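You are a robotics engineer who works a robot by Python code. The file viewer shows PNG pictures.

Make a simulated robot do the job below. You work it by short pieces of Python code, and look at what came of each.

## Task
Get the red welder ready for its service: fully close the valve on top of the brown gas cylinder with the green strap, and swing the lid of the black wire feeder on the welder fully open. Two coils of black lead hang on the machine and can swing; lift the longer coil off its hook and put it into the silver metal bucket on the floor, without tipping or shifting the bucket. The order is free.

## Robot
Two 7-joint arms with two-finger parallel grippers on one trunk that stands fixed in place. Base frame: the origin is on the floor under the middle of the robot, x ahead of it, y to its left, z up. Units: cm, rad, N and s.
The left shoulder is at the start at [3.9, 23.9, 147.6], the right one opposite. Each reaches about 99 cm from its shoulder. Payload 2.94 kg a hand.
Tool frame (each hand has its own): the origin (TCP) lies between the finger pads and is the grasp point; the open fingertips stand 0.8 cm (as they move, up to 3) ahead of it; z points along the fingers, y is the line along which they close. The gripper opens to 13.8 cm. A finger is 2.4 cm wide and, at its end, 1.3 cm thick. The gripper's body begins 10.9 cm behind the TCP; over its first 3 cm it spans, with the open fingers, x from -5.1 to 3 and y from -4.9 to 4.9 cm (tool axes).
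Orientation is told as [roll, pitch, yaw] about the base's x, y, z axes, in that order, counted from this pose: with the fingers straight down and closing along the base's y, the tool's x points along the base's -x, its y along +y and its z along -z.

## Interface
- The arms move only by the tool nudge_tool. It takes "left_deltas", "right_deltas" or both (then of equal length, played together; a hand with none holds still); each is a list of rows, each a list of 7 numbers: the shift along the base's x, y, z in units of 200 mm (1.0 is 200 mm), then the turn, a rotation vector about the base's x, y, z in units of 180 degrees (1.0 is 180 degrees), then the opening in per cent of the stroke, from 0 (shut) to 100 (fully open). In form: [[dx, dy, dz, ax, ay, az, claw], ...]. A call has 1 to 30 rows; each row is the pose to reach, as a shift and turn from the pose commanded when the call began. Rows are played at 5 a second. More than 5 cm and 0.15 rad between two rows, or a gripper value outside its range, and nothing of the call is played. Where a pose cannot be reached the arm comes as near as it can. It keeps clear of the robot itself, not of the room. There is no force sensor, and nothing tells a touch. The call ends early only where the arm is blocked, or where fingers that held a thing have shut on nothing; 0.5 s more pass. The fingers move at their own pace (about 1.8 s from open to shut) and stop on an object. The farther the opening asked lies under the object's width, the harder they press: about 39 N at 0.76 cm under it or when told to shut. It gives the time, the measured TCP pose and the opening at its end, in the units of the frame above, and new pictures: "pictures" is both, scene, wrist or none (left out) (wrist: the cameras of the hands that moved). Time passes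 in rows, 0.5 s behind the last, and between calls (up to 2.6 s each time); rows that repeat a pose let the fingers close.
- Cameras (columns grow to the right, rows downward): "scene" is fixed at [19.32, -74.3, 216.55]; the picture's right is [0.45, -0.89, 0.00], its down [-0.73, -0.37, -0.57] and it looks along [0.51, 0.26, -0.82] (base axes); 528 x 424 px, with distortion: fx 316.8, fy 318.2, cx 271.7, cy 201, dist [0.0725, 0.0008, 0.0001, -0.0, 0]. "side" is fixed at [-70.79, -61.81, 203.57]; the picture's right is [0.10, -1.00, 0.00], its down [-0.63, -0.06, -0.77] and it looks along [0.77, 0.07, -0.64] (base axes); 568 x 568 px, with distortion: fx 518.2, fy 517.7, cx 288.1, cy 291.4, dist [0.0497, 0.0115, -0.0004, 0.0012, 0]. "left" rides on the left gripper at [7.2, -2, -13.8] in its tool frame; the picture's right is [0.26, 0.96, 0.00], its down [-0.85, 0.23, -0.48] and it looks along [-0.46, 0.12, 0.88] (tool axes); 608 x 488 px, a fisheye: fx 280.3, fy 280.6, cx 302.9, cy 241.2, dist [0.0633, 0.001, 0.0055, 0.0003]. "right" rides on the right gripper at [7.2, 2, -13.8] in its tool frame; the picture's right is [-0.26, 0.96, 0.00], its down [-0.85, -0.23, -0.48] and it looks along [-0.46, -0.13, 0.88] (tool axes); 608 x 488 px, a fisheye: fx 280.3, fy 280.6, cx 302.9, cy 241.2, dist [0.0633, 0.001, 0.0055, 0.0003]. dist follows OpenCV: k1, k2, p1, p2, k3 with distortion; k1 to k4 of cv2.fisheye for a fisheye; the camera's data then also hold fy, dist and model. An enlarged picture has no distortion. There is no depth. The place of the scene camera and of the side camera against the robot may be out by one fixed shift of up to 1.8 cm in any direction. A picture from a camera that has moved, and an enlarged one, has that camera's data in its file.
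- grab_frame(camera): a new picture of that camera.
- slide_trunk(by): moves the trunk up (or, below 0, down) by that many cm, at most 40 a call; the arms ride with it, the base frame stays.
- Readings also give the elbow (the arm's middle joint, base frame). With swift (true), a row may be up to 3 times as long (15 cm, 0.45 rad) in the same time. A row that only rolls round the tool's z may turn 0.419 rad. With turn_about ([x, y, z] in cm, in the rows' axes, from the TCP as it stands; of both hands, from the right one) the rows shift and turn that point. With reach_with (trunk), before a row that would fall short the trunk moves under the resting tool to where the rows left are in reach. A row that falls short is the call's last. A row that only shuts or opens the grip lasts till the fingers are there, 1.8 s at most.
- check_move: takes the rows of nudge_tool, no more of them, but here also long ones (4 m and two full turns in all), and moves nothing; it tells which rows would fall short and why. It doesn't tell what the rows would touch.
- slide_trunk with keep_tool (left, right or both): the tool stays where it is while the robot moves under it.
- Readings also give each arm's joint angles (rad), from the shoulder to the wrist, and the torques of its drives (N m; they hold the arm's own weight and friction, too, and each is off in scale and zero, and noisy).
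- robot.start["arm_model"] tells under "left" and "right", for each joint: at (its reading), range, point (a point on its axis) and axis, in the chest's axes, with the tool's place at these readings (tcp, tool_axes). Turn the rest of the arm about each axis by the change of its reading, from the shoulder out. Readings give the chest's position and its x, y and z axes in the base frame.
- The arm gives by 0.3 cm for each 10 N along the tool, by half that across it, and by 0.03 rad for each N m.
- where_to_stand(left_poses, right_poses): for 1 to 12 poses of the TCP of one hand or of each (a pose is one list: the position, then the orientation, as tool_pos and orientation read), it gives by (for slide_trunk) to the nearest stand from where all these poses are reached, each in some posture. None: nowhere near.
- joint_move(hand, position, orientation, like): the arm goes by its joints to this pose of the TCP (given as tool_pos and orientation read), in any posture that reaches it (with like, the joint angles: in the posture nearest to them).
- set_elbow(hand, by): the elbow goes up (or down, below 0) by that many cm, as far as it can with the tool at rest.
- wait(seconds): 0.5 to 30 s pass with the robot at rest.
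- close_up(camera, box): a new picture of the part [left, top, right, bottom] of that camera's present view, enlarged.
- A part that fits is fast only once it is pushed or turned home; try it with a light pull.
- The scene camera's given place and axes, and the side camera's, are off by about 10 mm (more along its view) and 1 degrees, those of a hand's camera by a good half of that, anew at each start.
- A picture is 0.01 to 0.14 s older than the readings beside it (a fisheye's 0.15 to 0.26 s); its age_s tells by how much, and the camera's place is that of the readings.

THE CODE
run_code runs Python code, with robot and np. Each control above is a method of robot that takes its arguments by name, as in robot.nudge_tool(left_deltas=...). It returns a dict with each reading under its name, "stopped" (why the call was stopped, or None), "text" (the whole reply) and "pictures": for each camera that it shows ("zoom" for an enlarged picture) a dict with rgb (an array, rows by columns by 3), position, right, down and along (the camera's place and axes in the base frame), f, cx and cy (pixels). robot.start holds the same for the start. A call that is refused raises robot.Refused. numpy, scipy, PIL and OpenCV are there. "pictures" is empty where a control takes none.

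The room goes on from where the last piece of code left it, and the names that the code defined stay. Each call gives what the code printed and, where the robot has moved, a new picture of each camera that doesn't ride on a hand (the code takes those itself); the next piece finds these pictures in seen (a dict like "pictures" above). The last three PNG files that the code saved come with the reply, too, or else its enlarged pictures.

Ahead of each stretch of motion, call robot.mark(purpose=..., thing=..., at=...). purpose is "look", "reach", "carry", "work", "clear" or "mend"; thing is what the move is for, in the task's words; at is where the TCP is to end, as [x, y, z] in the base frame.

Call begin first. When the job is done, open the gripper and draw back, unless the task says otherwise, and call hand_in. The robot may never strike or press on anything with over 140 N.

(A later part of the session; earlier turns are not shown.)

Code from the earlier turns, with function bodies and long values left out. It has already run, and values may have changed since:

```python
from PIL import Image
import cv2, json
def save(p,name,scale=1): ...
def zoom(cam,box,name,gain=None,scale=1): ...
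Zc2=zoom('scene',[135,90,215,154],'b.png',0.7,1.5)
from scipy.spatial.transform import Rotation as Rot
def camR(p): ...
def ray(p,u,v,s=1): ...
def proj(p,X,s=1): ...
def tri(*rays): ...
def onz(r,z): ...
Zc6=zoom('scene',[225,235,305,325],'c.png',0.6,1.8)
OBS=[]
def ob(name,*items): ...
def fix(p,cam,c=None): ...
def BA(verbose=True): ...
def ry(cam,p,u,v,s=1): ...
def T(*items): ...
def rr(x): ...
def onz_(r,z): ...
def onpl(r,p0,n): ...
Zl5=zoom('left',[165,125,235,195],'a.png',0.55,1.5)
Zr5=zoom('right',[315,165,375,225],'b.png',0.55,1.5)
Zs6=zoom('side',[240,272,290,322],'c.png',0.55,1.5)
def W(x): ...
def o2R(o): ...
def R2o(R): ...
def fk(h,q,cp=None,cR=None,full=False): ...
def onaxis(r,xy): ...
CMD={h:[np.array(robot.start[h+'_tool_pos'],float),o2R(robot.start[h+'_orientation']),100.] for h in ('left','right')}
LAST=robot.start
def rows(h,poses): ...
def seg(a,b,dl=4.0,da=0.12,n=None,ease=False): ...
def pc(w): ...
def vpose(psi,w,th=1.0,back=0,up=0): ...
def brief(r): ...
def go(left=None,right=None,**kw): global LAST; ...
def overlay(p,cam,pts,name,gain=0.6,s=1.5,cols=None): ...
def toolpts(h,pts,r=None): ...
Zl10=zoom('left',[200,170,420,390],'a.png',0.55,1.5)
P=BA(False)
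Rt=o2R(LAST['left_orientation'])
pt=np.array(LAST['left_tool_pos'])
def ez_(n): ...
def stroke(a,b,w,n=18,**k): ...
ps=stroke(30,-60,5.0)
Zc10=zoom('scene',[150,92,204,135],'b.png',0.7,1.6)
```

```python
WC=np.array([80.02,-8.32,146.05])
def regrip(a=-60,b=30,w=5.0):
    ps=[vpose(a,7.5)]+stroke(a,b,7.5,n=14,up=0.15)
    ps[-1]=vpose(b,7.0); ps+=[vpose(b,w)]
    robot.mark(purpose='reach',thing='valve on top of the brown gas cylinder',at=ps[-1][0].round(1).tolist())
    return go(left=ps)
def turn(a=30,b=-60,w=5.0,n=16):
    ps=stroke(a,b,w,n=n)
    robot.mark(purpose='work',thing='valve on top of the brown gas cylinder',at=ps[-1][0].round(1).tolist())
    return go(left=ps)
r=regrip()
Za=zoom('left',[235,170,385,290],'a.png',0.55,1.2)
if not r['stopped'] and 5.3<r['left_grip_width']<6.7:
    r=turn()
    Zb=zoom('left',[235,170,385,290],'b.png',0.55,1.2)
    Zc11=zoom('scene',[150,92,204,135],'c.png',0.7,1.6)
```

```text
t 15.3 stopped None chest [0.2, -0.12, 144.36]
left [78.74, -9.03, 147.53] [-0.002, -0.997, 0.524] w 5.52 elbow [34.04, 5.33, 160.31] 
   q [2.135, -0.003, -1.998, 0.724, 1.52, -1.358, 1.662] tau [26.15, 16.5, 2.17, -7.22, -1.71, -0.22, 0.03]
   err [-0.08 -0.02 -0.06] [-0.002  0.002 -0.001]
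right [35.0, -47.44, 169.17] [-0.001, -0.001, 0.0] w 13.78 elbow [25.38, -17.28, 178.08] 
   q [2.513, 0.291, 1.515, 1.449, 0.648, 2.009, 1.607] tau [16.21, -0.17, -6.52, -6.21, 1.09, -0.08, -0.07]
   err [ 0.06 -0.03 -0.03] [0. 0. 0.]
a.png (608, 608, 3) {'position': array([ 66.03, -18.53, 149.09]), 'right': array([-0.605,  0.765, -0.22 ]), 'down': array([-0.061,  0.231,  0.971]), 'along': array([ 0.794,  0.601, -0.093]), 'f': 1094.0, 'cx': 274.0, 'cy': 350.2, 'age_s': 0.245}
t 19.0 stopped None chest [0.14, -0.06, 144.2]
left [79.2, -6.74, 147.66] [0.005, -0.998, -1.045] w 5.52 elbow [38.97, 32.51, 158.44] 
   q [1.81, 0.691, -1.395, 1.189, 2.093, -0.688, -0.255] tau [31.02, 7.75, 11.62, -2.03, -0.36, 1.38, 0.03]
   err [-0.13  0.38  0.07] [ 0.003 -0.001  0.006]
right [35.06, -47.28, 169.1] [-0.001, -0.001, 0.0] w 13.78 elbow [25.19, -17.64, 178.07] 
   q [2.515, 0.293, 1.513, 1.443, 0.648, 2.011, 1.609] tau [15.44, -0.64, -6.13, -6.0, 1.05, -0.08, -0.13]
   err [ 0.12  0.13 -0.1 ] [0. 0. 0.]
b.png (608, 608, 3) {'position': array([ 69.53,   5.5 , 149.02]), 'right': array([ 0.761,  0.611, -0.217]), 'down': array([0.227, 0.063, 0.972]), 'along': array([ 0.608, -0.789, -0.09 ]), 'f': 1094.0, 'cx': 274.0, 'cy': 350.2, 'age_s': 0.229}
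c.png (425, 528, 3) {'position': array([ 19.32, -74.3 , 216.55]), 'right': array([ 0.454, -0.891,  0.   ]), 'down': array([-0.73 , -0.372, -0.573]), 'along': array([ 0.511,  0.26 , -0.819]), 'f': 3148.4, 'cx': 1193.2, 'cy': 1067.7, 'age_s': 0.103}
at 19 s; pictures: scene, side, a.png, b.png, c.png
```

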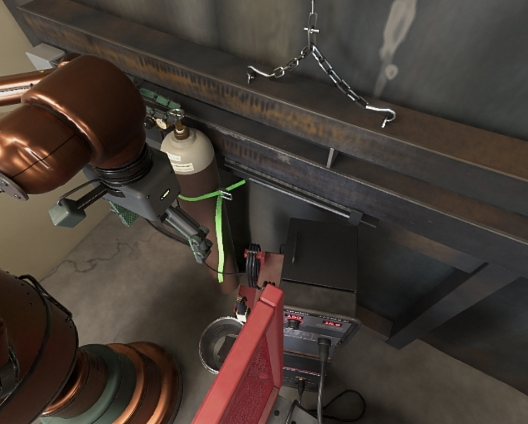

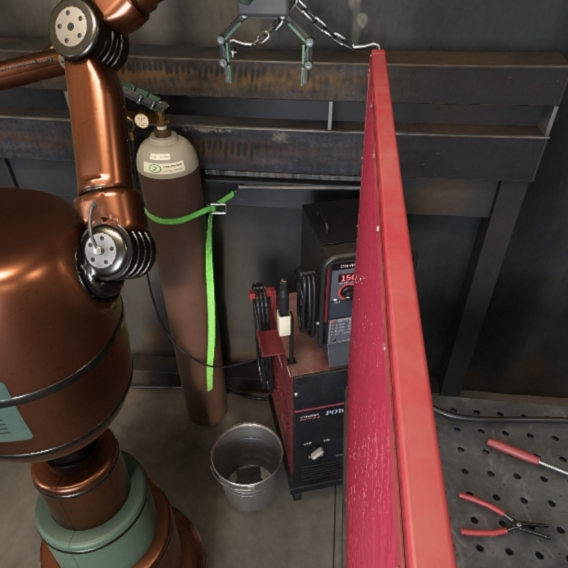

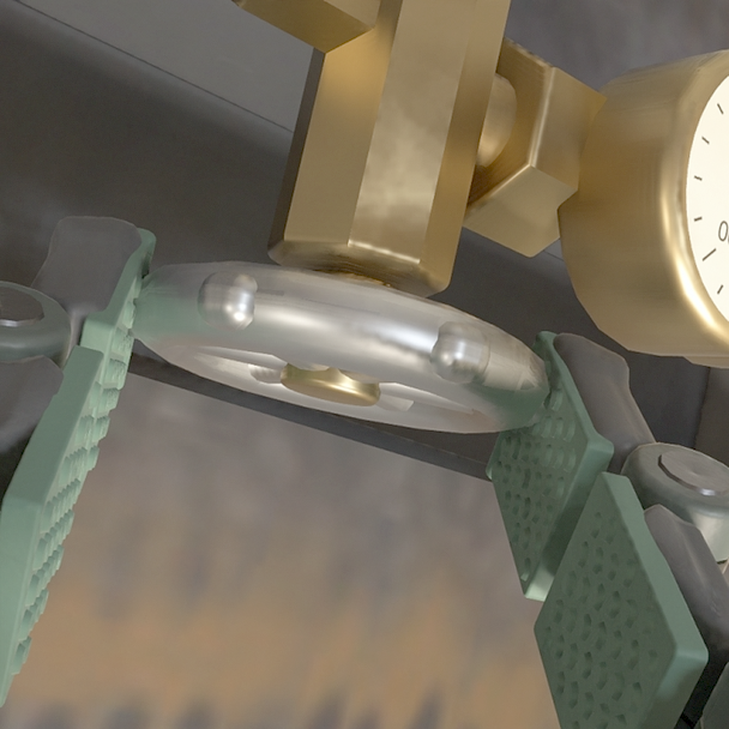

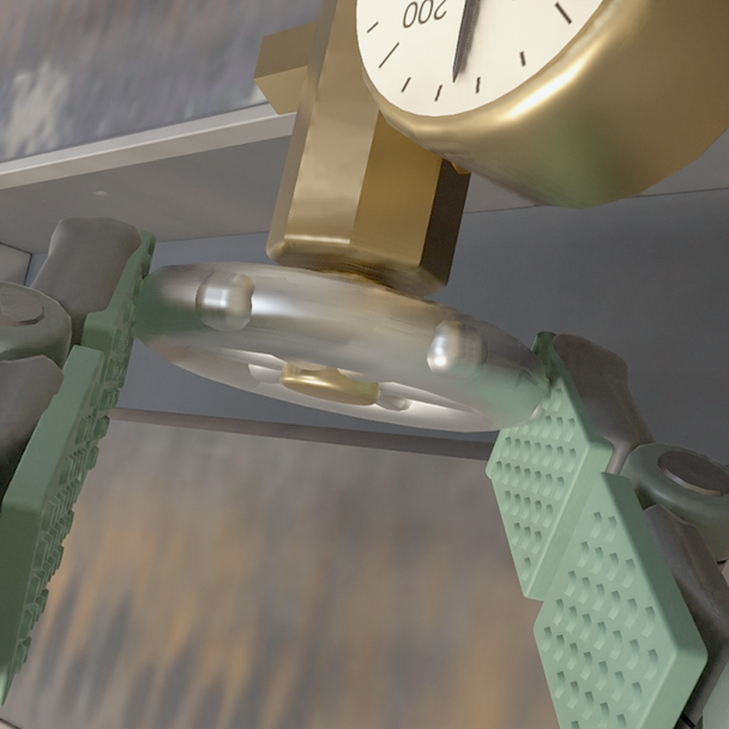

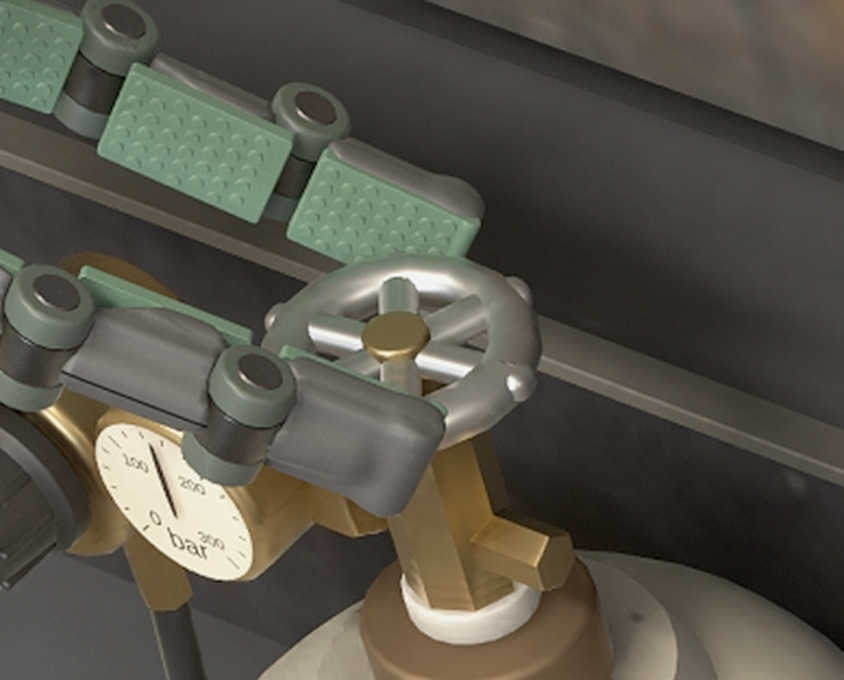

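```python
def cycle():
    r=regrip()
    Za=zoom('left',[235,170,385,290],'a.png',0.55,1.0)
    if not r['stopped'] and 5.3<r['left_grip_width']<6.7:
        r=turn()
        Zb=zoom('left',[235,170,385,290],'b.png',0.55,1.0)
        Zc11=zoom('scene',[150,92,204,135],'c.png',0.7,1.6)
cycle()
```

```text
t 24.0 stopped None chest [0.26, -0.18, 144.23]
left [78.76, -8.95, 147.67] [-0.005, -0.998, 0.527] w 5.52 elbow [33.37, 4.83, 160.79] 
   q [2.176, -0.019, -2.103, 0.733, 1.634, -1.311, 1.667] tau [25.44, 16.83, 1.81, -7.62, -1.16, -0.86, -0.12]
   err [-0.06  0.06  0.08] [-0.003  0.    -0.001]
right [35.18, -47.46, 169.19] [-0.001, -0.001, 0.0] w 13.78 elbow [25.46, -17.43, 177.86] 
   q [2.515, 0.293, 1.513, 1.443, 0.648, 2.012, 1.609] tau [16.45, -0.47, -6.7, -6.24, 1.13, -0.02, -0.04]
   err [ 0.24 -0.05 -0.01] [0. 0. 0.]
a.png (608, 608, 3) {'position': array([ 66.23, -18.56, 148.95]), 'right': array([-0.605,  0.764, -0.223]), 'down': array([-0.064,  0.233,  0.971]), 'along': array([ 0.794,  0.601, -0.092]), 'f': 1094.0, 'cx': 274.0, 'cy': 350.2, 'age_s': 0.244}
t 27.8 stopped None chest [0.22, 0.0, 144.23]
left [79.38, -6.98, 147.54] [-0.002, -0.995, -1.046] w 5.77 elbow [39.16, 32.06, 158.31] 
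   q [1.805, 0.682, -1.386, 1.173, 2.101, -0.702, -0.272] tau [32.25, 11.61, 11.49, -3.59, -1.22, 2.01, 0.04]
   err [ 0.05  0.14 -0.05] [ 0.004  0.003 -0.   ]
right [35.1, -47.15, 169.22] [-0.001, -0.001, 0.0] w 13.78 elbow [25.53, -17.31, 177.89] 
   q [2.513, 0.291, 1.513, 1.447, 0.648, 2.011, 1.607] tau [16.19, -0.49, -6.78, -6.4, 1.06, -0.09, -0.1]
   err [0.16 0.26 0.02] [0. 0. 0.]
b.png (608, 608, 3) {'position': array([ 69.73,   5.47, 149.  ]), 'right': array([ 0.764,  0.606, -0.22 ]), 'down': array([0.231, 0.06 , 0.971]), 'along': array([ 0.602, -0.793, -0.094]), 'f': 1094.0, 'cx': 274.0, 'cy': 350.2, 'age_s': 0.225}
c.png (425, 528, 3) {'position': array([ 19.32, -74.3 , 216.55]), 'right': array([ 0.454, -0.891,  0.   ]), 'down': array([-0.73 , -0.372, -0.573]), 'along': array([ 0.511,  0.26 , -0.819]), 'f': 3148.4, 'cx': 1193.2, 'cy': 1067.7, 'age_s': 0.099}
at 28 s; pictures: scene, side, a.png, b.png, c.png
```

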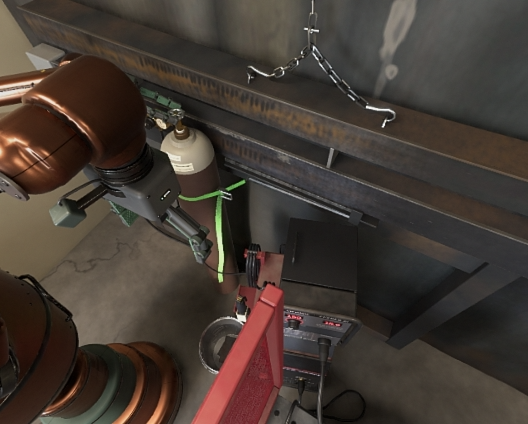

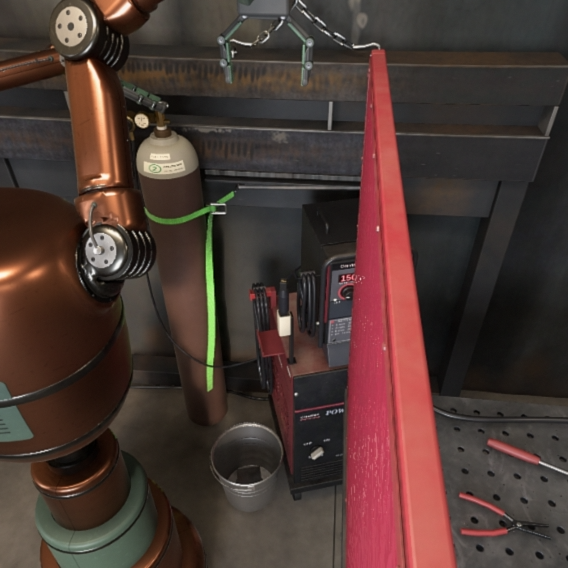

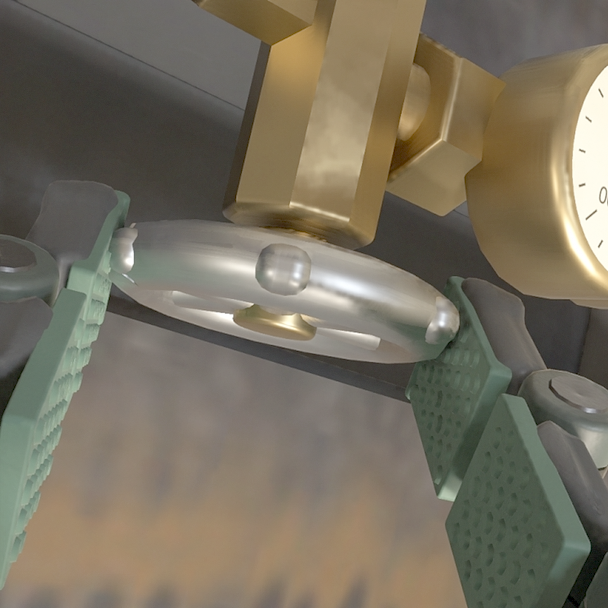

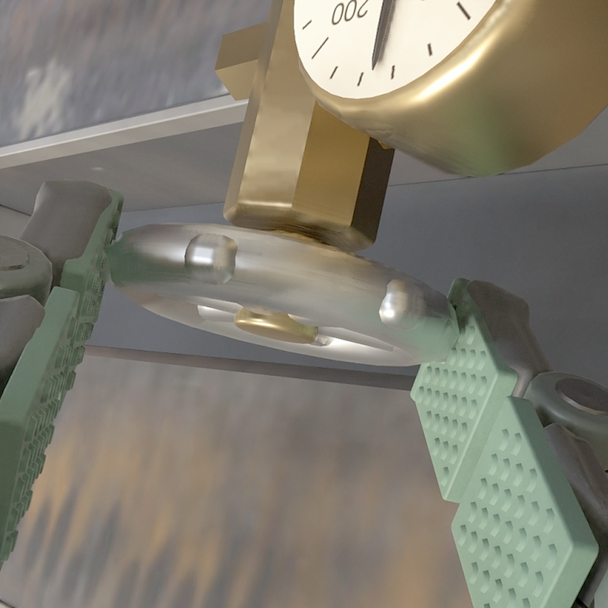

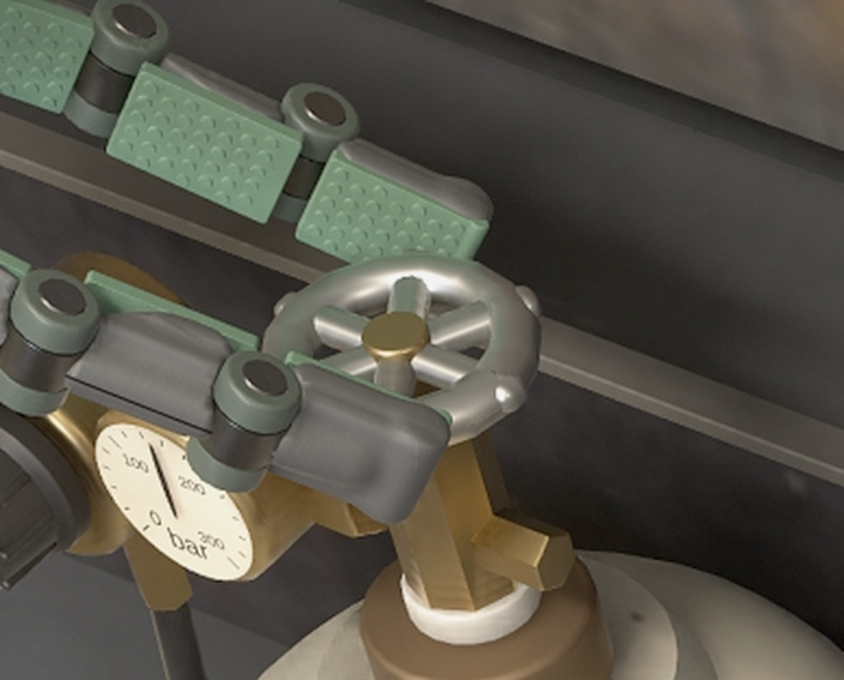

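```python
def phase(p,cam='C'):
    q=fix(p,cam); g=cv2.cvtColor(p['rgb'],cv2.COLOR_RGB2GRAY)
    a=np.radians(np.arange(0,360,1.)); rs=np.linspace(0.2,3.6,120)
    pts=np.array([[P['hub'][0]+r*np.cos(t),P['hub'][1]+r*np.sin(t),146.3] for r in rs for t in a])
    uv=proj(q,pts).reshape(len(rs),len(a),2).astype(np.float32)
    return cv2.remap(p['rgb'],uv[...,0],uv[...,1],cv2.INTER_LINEAR)
Zc12=robot.close_up(camera='scene',box=[150,92,204,135])['pictures']['zoom']
im=np.vstack([phase(p) for p in (Zc2,Zc10,Zc12)]); Image.fromarray(im).resize((1080,720),Image.LANCZOS).save('a.png')
X,R,pts,axs=fk('left',LAST['left_joint angles'],full=True)
J=np.array([np.r_[np.cross(a,(WC-p)/100),a] for p,a in zip(pts,axs)])
t3=np.array(LAST['left_joint torques']);t2=np.array([31.02, 7.75, 11.62, -2.03, -0.36, 1.38, 0.03]);t1=np.array([30.08, 7.44, 10.54, -1.88, -0.7, 1.39, -0.1])
w=1/np.array([1,1,.6,.6,.15,.15,.1])
for t in (t1,t2): print(np.linalg.lstsq(J*w[:,None],(t3-t)*w,rcond=None)[0])
```

```text
[-3.826  4.642  3.129 -0.311 -0.695  0.939]
[-5.039  4.42   0.739 -0.394 -1.465  1.656]
at 28 s; pictures: a.png
```

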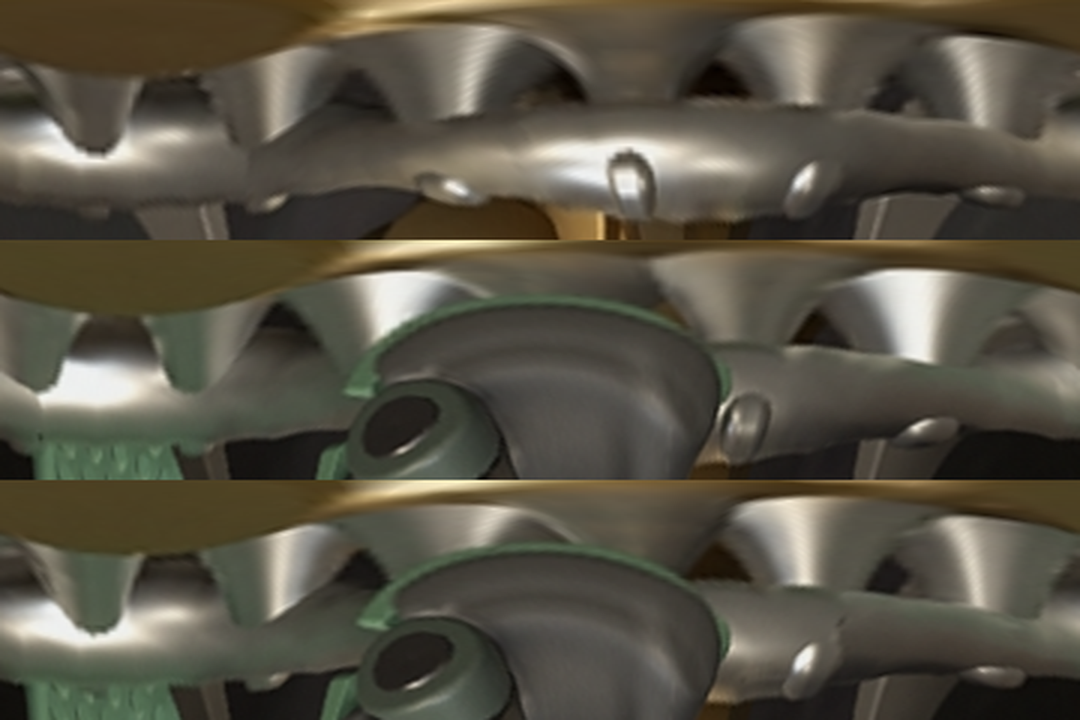

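```python
import time
t0=time.time()
def wts(h,poses):
    return robot.where_to_stand(**{h+'_poses':[list(map(float,p)) for p in poses]}).get('by')
for z in (148,135,120,105,90,75,60):
    out=[]
    for x in (95,100,104,110,120,135):
        b=wts('right',[[x,-23.7,z,0,-1.5,0]]); out.append((x,b))
        if b is None: break
    print(z,out)
print(time.time()-t0)
Zc13=zoom('scene',[275,210,365,295],'a.png',0.5,1.8)
Zs13=zoom('side',[295,195,365,265],'b.png',0.5,1.5)
Zr13=zoom('right',[200,205,330,325],'c.png',0.5,1.5)
```

```text
148 [(95, 0.0), (100, None)]
135 [(95, -20.0), (100, -20.0), (104, None)]
120 [(95, -50.0), (100, -50.0), (104, -50.0), (110, None)]
105 [(95, -40.0), (100, -60.0), (104, -60.0), (110, -60.0), (120, None)]
90 [(95, -50.0), (100, -50.0), (104, -60.0), (110, -60.0), (120, None)]
75 [(95, -50.0), (100, -60.0), (104, -60.0), (110, -60.0), (120, None)]
60 [(95, -60.0), (100, -60.0), (104, -60.0), (110, -60.0), (120, None)]
1.3880228996276855
a.png (425, 528, 3) {'position': array([ 19.32, -74.3 , 216.55]), 'right': array([ 0.454, -0.891,  0.   ]), 'down': array([-0.73 , -0.372, -0.573]), 'along': array([ 0.511,  0.26 , -0.819]), 'f': 1600.3, 'cx': 21.5, 'cy': -44.9, 'age_s': 0.099}
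b.png (568, 568, 3) {'position': array([-70.79, -61.81, 203.57]), 'right': array([ 0.097, -0.995,  0.   ]), 'down': array([-0.635, -0.062, -0.77 ]), 'along': array([ 0.767,  0.075, -0.638]), 'f': 4212.0, 'cx': -55.9, 'cy': 782.3, 'age_s': 0.124}
c.png (608, 608, 3) {'position': array([ 27.81, -45.37, 183.02]), 'right': array([ 0.264,  0.965, -0.001]), 'down': array([ 0.849, -0.232,  0.476]), 'along': array([ 0.459, -0.126, -0.88 ]), 'f': 1240.5, 'cx': 484.8, 'cy': 189.9, 'age_s': 0.176}
at 28 s; pictures: scene, side, a.png, b.png, c.png
```

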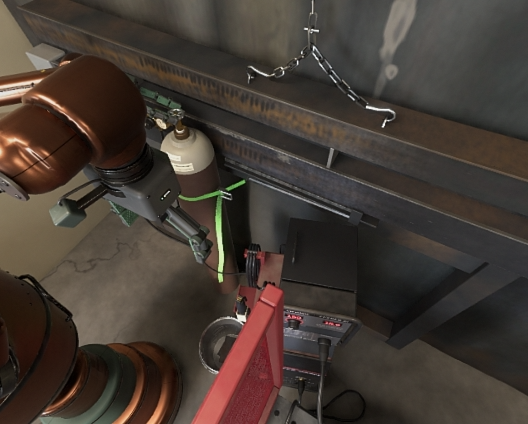

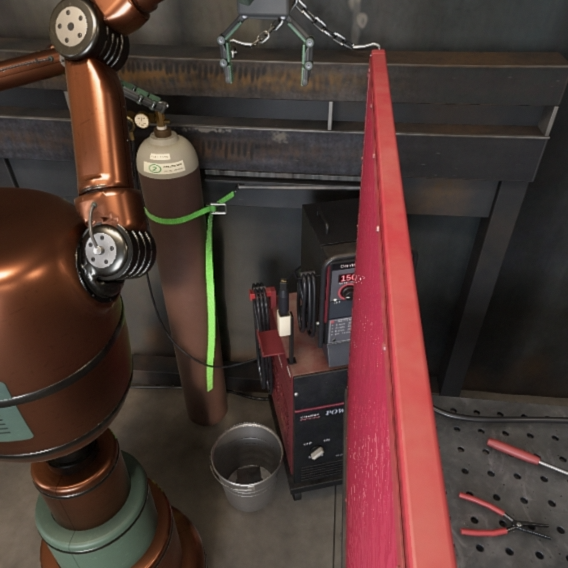

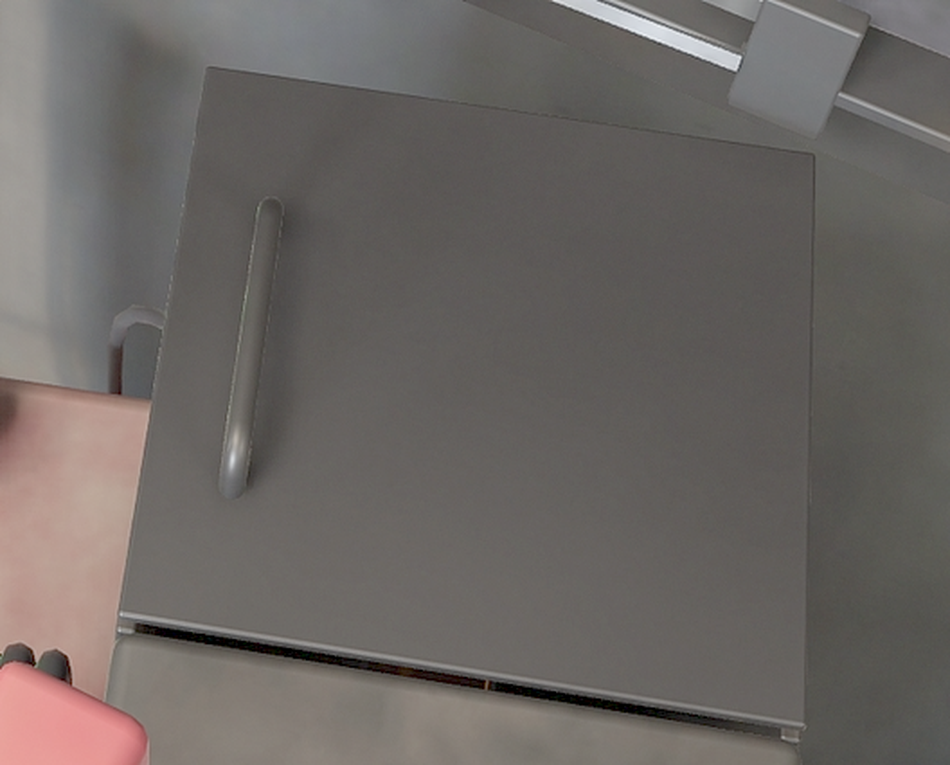

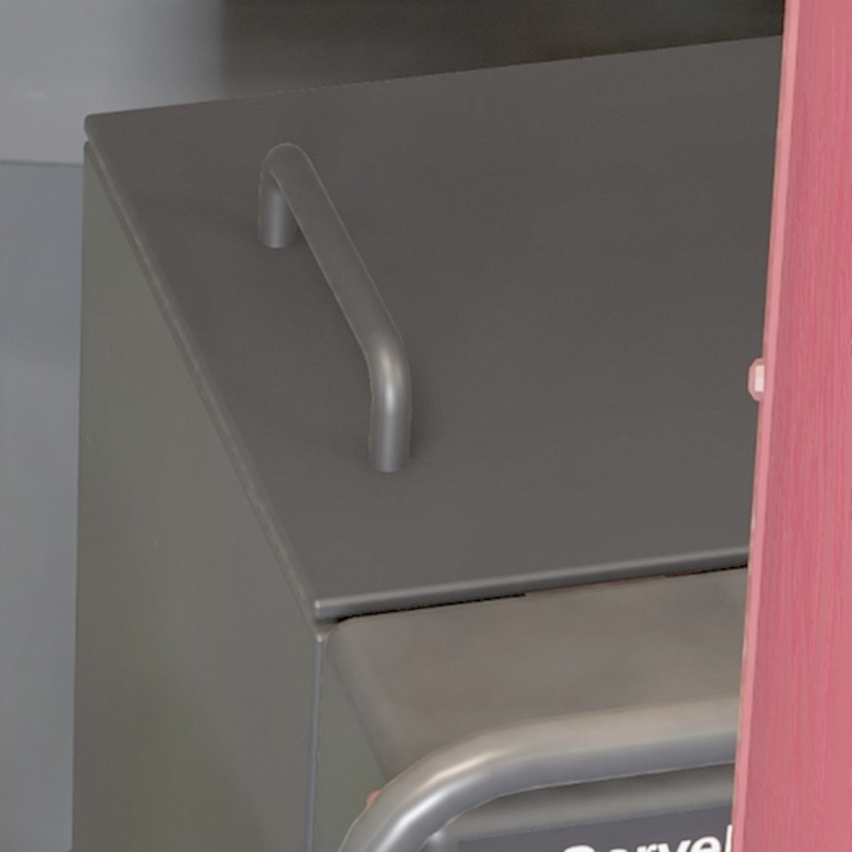

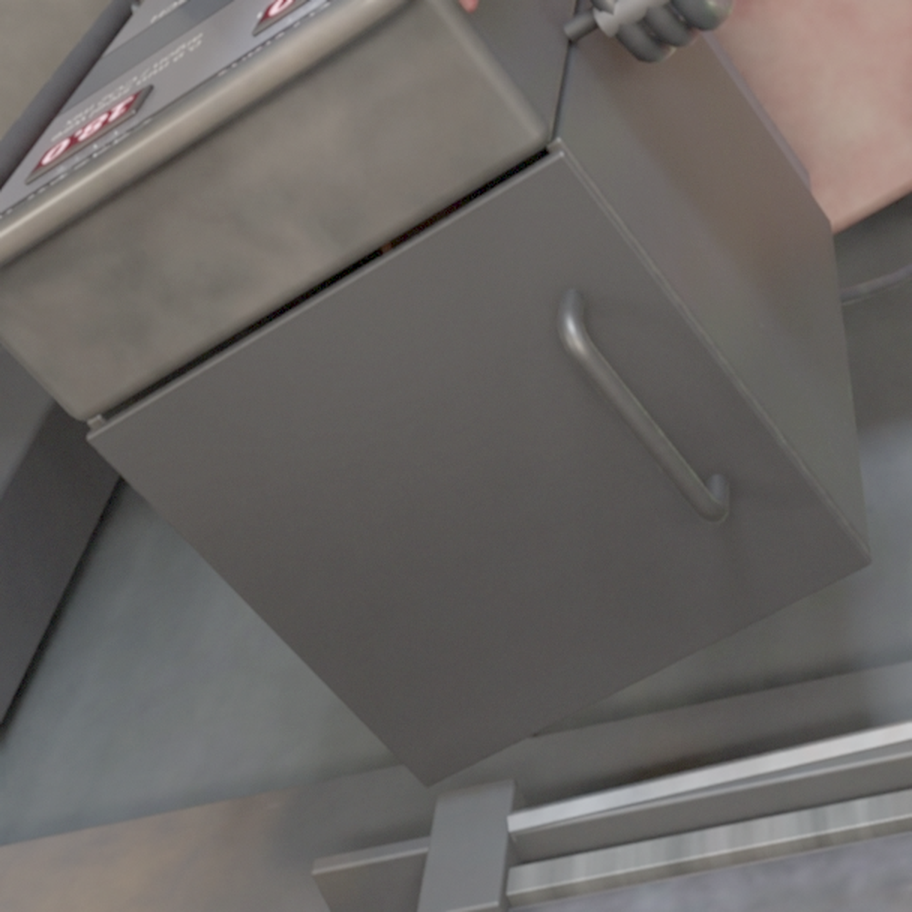

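```python
from scipy.interpolate import PchipInterpolator
from scipy.spatial.transform import RotationSpline
def smooth(way,dl=4.0,da=0.12,n=None):
    # flowing path through way points, eased at both ends
    d=[max(np.linalg.norm(b[0]-a[0])/dl,np.linalg.norm(Rot.from_matrix(b[1]@a[1].T).as_rotvec())/da,1e-3) for a,b in zip(way,way[1:])]
    s=np.r_[0,np.cumsum(d)]
    if n is None: n=int(np.ceil(s[-1]*1.25))
    fp=PchipInterpolator(s,[w[0] for w in way]); fg=PchipInterpolator(s,[w[2] for w in way])
    R0_=way[0][1]; fr=PchipInterpolator(s,[Rot.from_matrix(w[1]@R0_.T).as_rotvec() for w in way])
    out=[[fp(t),Rot.from_rotvec(fr(t)).as_matrix()@R0_,float(fg(t))] for t in ez_(n)*s[-1]]
    al=[way[0]]+out
    print('rows',n,'max step',max(np.linalg.norm(b[0]-a[0]) for a,b in zip(al,al[1:])).round(2),max(np.linalg.norm(Rot.from_matrix(b[1]@a[1].T).as_rotvec()) for a,b in zip(al,al[1:])).round(3))
    return out
o=vpose(-60,7.6)
park=[np.array([54,14,160.]),o2R([0,-0.4,-1.25]),100]
ps=[o]+smooth([o,vpose(-60,9,back=3,up=3.5),park])
print(robot.check_move(left_deltas=rows('left',ps))['text'])
robot.mark(purpose='clear',thing='valve on top of the brown gas cylinder',at=park[0].tolist())
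r=go(left=ps)
Zc14=zoom('scene',[150,92,204,135],'a.png',0.7,1.4)
if not r['stopped']:
    robot.mark(purpose='reach',thing='lid of the black wire feeder',at=[35,-47.4,144.2])
    r=robot.slide_trunk(by=-25); LAST=r
    for h in CMD: CMD[h][0]=CMD[h][0]+[0,0,-25]
    brief(r); print(r['chest axes'],r['trunk travel left (down, up)'])
    L2=robot.grab_frame(camera='left')['pictures']['left'];overlay(L2,'L',[P['tieA'],P['lidFL']],'b.png')
    R2=robot.grab_frame(camera='right')['pictures']['right'];overlay(R2,'R',[P['tieA'],P['lidFL'],P['lidBL'],P['lidFR']],'c.png')
```

```text
rows 12 max step 4.18 0.1
every row is in reach
t 31.7 stopped None chest [0.19, 0.04, 144.21]
left [54.11, 14.21, 160.09] [0.001, -0.398, -1.252] w 13.66 elbow [25.44, 44.75, 169.52] 
   q [2.161, 1.175, -1.372, 1.569, 2.327, -1.564, -0.251] tau [21.34, 1.58, 9.25, -4.41, -0.96, 0.63, -0.01]
   err [0.11 0.21 0.09] [ 0.002 -0.    -0.002]
right [35.05, -47.11, 169.23] [-0.003, -0.001, 0.0] w 13.78 elbow [25.53, -17.31, 177.89] 
   q [2.513, 0.291, 1.513, 1.445, 0.648, 2.011, 1.607] tau [15.9, -0.16, -5.92, -6.68, 1.08, 0.0, -0.08]
   err [0.11 0.3  0.03] [-0.002  0.    -0.   ]
a.png (425, 528, 3) {'position': array([ 19.32, -74.3 , 216.55]), 'right': array([ 0.454, -0.891,  0.   ]), 'down': array([-0.73 , -0.372, -0.573]), 'along': array([ 0.511,  0.26 , -0.819]), 'f': 3148.4, 'cx': 1193.2, 'cy': 1067.7, 'age_s': 0.1}
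t 35.5 stopped None chest [2.81, 0.02, 119.18]
left [54.07, 14.23, 135.13] [-0.007, -0.4, -1.247] w 13.66 elbow [35.34, 45.51, 134.6] 
   q [1.789, 1.075, -0.635, 1.679, 2.073, -1.885, 0.04] tau [21.66, 4.93, 8.13, -1.83, -0.93, 0.78, -0.11]
   err [0.07 0.23 0.13] [-0.002  0.006  0.   ]
right [34.89, -47.25, 144.23] [-0.003, -0.003, 0.0] w 13.78 elbow [27.55, -16.89, 152.9] 
   q [2.595, 0.291, 1.442, 1.499, 0.611, 2.009, 1.532] tau [14.51, -0.53, -6.29, -6.52, 1.05, -0.04, -0.1]
   err [-0.05  0.16  0.03] [-0.002 -0.002 -0.   ]
[[0.997, 0.0, -0.0772], [0.0, 1.0, -0.0001], [0.0772, 0.0001, 0.997]] [-36.3, 37.1]
at 36 s; pictures: scene, side, a.png, b.png, c.png
```

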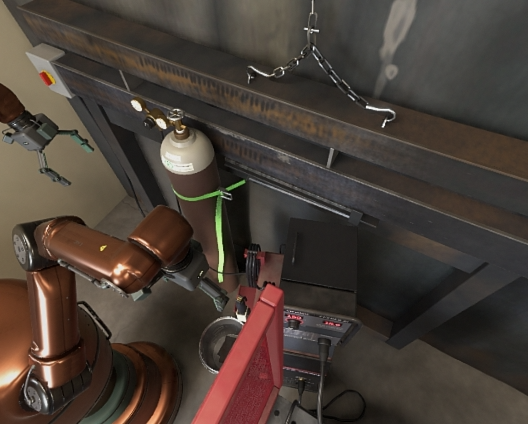

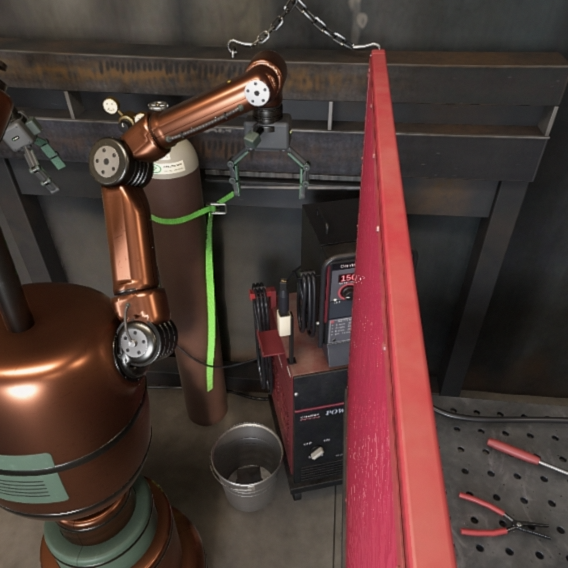

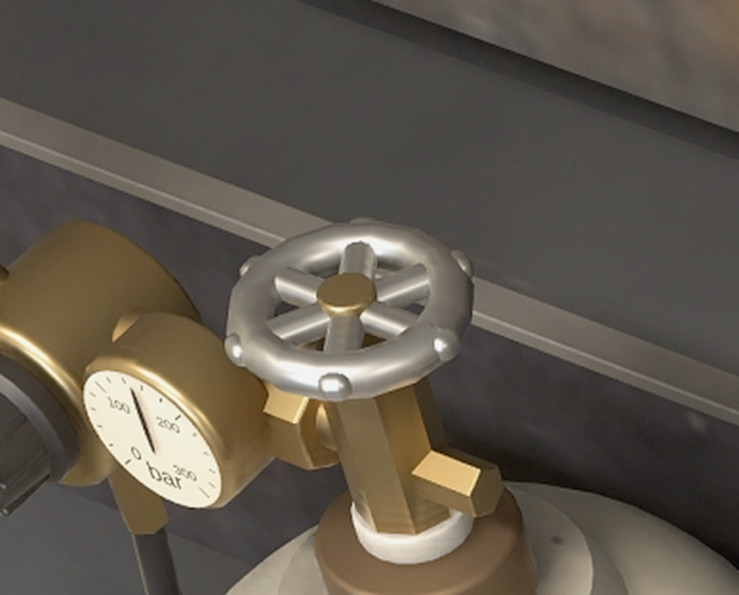

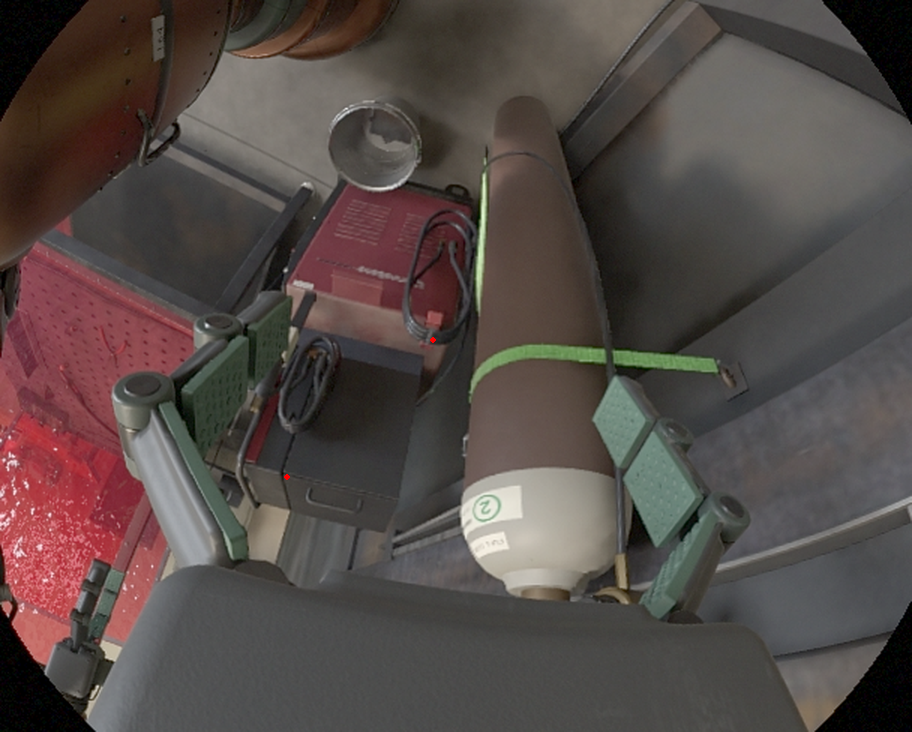

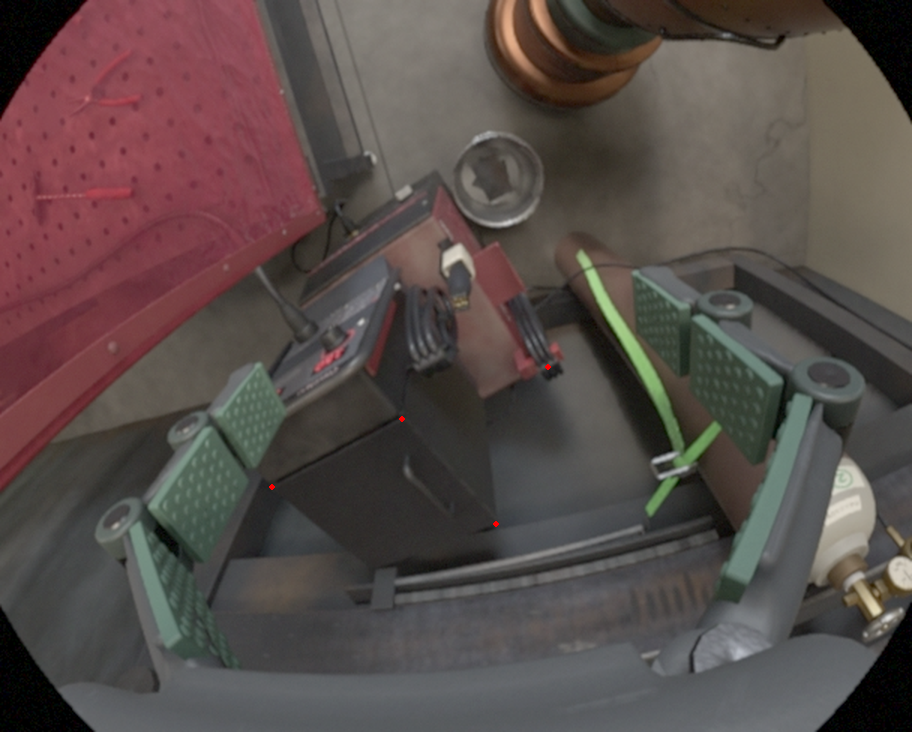

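```python
Zl15=zoom('left',[175,275,280,380],'a.png',0.55,1.5)
Zl16=zoom('left',[235,130,340,235],'b.png',0.55,1.5)
Zr15=zoom('right',[175,240,340,390],'c.png',0.55,1.5)
```

```text
a.png (608, 608, 3) {'position': array([ 48.03,  24.95, 145.01]), 'right': array([ 0.839,  0.534, -0.107]), 'down': array([ 0.411, -0.492,  0.767]), 'along': array([ 0.357, -0.687, -0.632]), 'f': 1371.9, 'cx': 717.2, 'cy': -166.3, 'age_s': 0.241}
b.png (608, 608, 3) {'position': array([ 48.03,  24.95, 145.01]), 'right': array([ 0.839,  0.534, -0.107]), 'down': array([ 0.411, -0.492,  0.767]), 'along': array([ 0.357, -0.687, -0.632]), 'f': 1523.9, 'cx': 394.0, 'cy': 641.2, 'age_s': 0.241}
c.png (608, 608, 3) {'position': array([ 27.75, -45.45, 158.09]), 'right': array([ 0.262,  0.965, -0.001]), 'down': array([ 0.849, -0.23 ,  0.477]), 'along': array([ 0.46 , -0.125, -0.879]), 'f': 906.6, 'cx': 477.4, 'cy': 28.4, 'age_s': 0.192}
at 36 s; pictures: a.png, b.png, c.png
```

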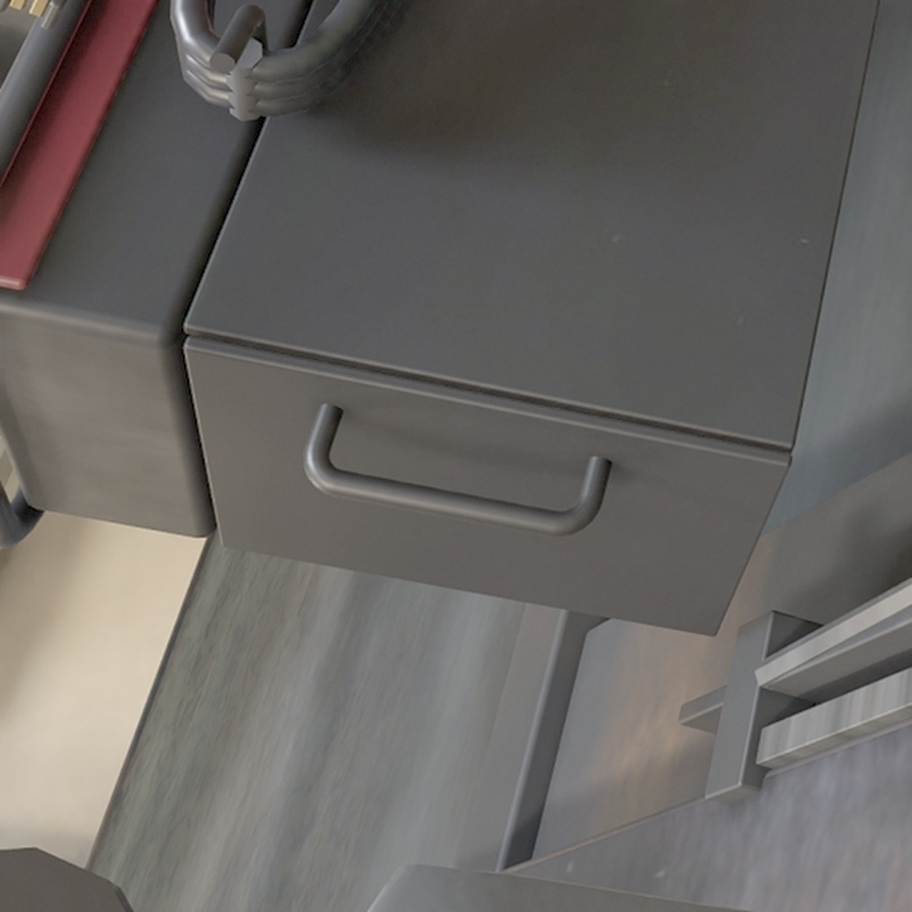

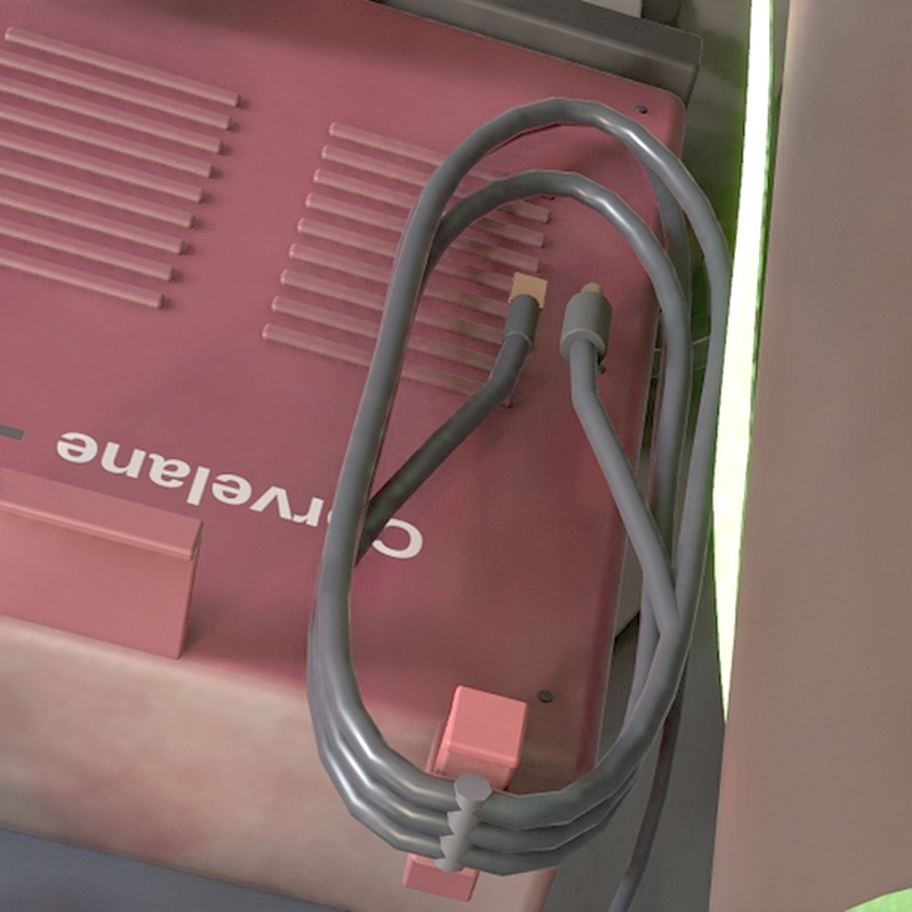

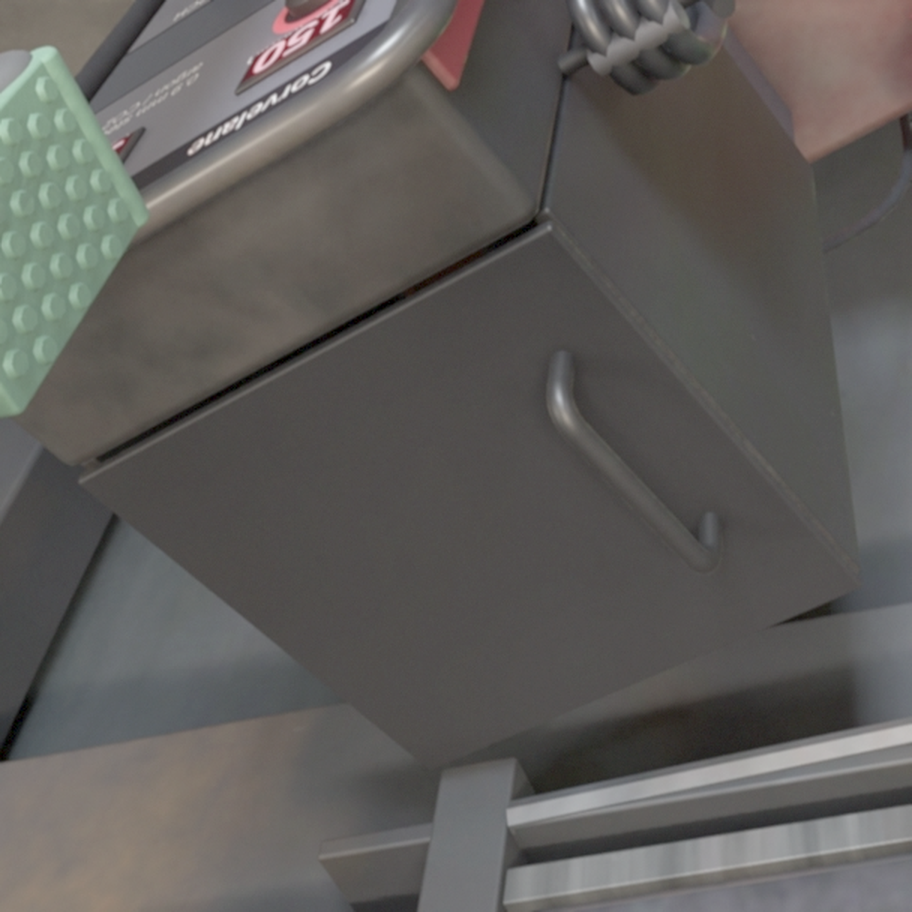

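```python
OBS[:]=[o for o in OBS if not o[0].startswith('lid') or o[1]=='L']
ob('lidFL',('S',Zs13,315,602,1.5),('C',Zc13,119,610,1.8),('R',Zr13,562,154,1.5),('L',Zl15,184,348,1.5),('R',Zr15,549,228,1.5))
ob('lidBL',('S',Zs13,85,116,1.5),('C',Zc13,207,67,1.8),('R',Zr13,870,564,1.5),('L',Zl15,790,464,1.5),('R',Zr15,859,589,1.5))
ob('lidFR',('C',Zc13,805,724,1.8),('R',Zr13,87,439,1.5),('L',Zl15,223,546,1.5),('R',Zr15,79,483,1.5))
ob('lidBR',('C',Zc13,815,153,1.8),('R',Zr13,428,786,1.5),('L',Zl15,715,636,1.5),('R',Zr15,432,771,1.5))
ob('footF',('S',Zs13,390,460,1.5),('L',Zl15,331,409,1.5),('R',Zr15,562,361,1.5),('R',Zr13,574,299,1.5))
ob('footB',('S',Zs13,277,238,1.5),('L',Zl15,600,461,1.5),('R',Zr15,709,519,1.5),('R',Zr13,719,483,1.5))
ob('lipN',('S',Zs6,184,370,1.5),('L',Zl5,405,545,1.5),('R',Zr5,602,568,1.5),('C',Zc6,300,160,1.8),('L',Zl16,443,755,1.5))
ob('lipF',('S',Zs6,164,291,1.5),('L',Zl5,424,637,1.5),('R',Zr5,642,636,1.5),('C',Zc6,310,120,1.8),('L',Zl16,516,767,1.5))
ob('shF',('L',Zl16,194,557,1.5))
P=BA()
for uv in ((330,480),(575,522)): pass
print('bar',[onaxis(ry('L',Zl15,*uv,1.5),P[k][:2]) for uv,k in (((311,479),'footF'),((584,526),'footB'))])
```

```text
S [-0.039  1.006  0.282  0.001  0.     0.002]
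C [ 0.751  0.17   0.738  0.005 -0.002 -0.007]
L [-0.151 -0.225 -0.788  0.011  0.008  0.004]
R [ 0.145 -0.156  1.657 -0.012  0.011 -0.003]
b150 [ 77.52  -6.86 146.17] [('S', 0.1), ('L', 0.3), ('C', 0.4), ('L', 0.1)]
b210 [ 77.48  -9.77 146.26] [('S', 0.2), ('L', 0.4), ('C', 0.0), ('L', 3.5), ('L', 2.0)]
b270 [ 80.01 -11.02 146.14] [('S', 0.4), ('L', 0.7), ('C', 0.4), ('L', 0.4)]
cart [ 35.37 -52.3   14.67] [('S', 0.2), ('L', 0.2), ('R', 0.2)]
footB [ 73.75 -57.34 115.11] [('S', 0.5), ('L', 0.1), ('R', 0.5), ('R', 0.6)]
footF [ 63.34 -60.68 115.18] [('S', 0.4), ('L', 0.6), ('R', 0.6), ('R', 0.6)]
g2 [ 76.97   5.26 146.43] [('L', 0.2), ('L', 0.1)]
gauge [ 76.99  -3.48 142.5 ] [('S', 0.1), ('C', 0.4), ('L', 0.2), ('L', 1.3), ('L', 1.2)]
hub [ 79.98  -8.31 146.7 ] [('S', 0.4), ('C', 0.4), ('L', 0.7), ('L', 2.2), ('L', 2.1)]
knob [ 74.74   1.73 141.88] [('C', 0.4), ('L', 0.2), ('L', 0.1)]
lf1 [ 49.82   6.18 160.33] [('L', 0.6)]
lf2 [ 52.31   6.19 160.26] [('L', 0.7)]
lf3 [ 49.79  -7.91 160.23] [('L', 0.2)]
lf4 [ 52.36  -7.9  160.2 ] [('L', 0.3)]
lidBL [ 79.91 -51.94 115.01] [('L', 0.8), ('S', 0.5), ('C', 0.7), ('R', 0.5), ('L', 0.9), ('R', 0.8)]
lidBR [ 87.4  -75.35 114.98] [('L', 1.4), ('C', 1.0), ('R', 0.4), ('L', 0.3), ('R', 0.9)]
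lidFL [ 56.99 -59.16 115.1 ] [('L', 0.5), ('S', 0.2), ('C', 0.6), ('R', 0.2), ('L', 0.8), ('R', 0.5)]
lidFR [ 64.68 -82.76 114.94] [('L', 1.1), ('C', 0.4), ('R', 0.7), ('L', 0.8), ('R', 0.7)]
lipF [ 74.44 -33.44  81.83] [('S', 0.0), ('L', 0.7), ('R', 0.2), ('C', 0.6), ('L', 0.4)]
lipN [ 71.7  -34.28  82.16] [('S', 0.6), ('L', 1.1), ('R', 0.5), ('C', 0.8), ('L', 0.8)]
pl1 [ 49.89 -27.76   1.31] [('S', 0.1), ('L', 0.2), ('R', 0.1)]
pl2 [ 52.4  -37.27   1.34] [('S', 0.1), ('L', 0.3), ('R', 0.2)]
pl3 [ 37.99 -41.03   2.  ] [('L', 0.0), ('R', 0.0)]
pl4 [ 35.45 -31.46   1.65] [('L', 0.2), ('R', 0.2)]
rf1 [ 33.69 -40.43 168.44] [('C', 0.4), ('S', 0.2), ('R', 0.2)]
rf2 [ 36.21 -40.35 168.44] [('C', 0.6), ('R', 0.3)]
rf3 [ 33.67 -54.3  168.37] [('S', 0.0), ('R', 0.2)]
rf4 [ 36.04 -54.33 168.28] [('R', 0.7)]
screw [ 38.77 -53.77  67.77] [('S', 0.6), ('L', 0.5), ('R', 0.5)]
shF [ 60.67 -37.94  74.9 ] [('S', 0.2), ('L', 1.7), ('R', 0.4), ('C', 0.4), ('L', 0.7)]
shN [ 49.44 -41.39  74.78] [('S', 0.4), ('L', 0.3), ('R', 0.8), ('C', 0.4)]
stT [ 89.67 -59.43 145.61] [('S', 0.0), ('R', 0.0)]
tieA [ 74.14 -37.01  83.07] [('S', 0.1), ('L', 1.1), ('R', 0.5), ('C', 0.8)]
tieB [ 54.99 -55.53 105.76] [('S', 0.8), ('L', 0.6), ('R', 0.6)]
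bar [array([ 63.428, -60.668, 117.943]), array([ 73.764, -57.333, 117.772])]
at 36 s; pictures: none, as the robot has not moved
```

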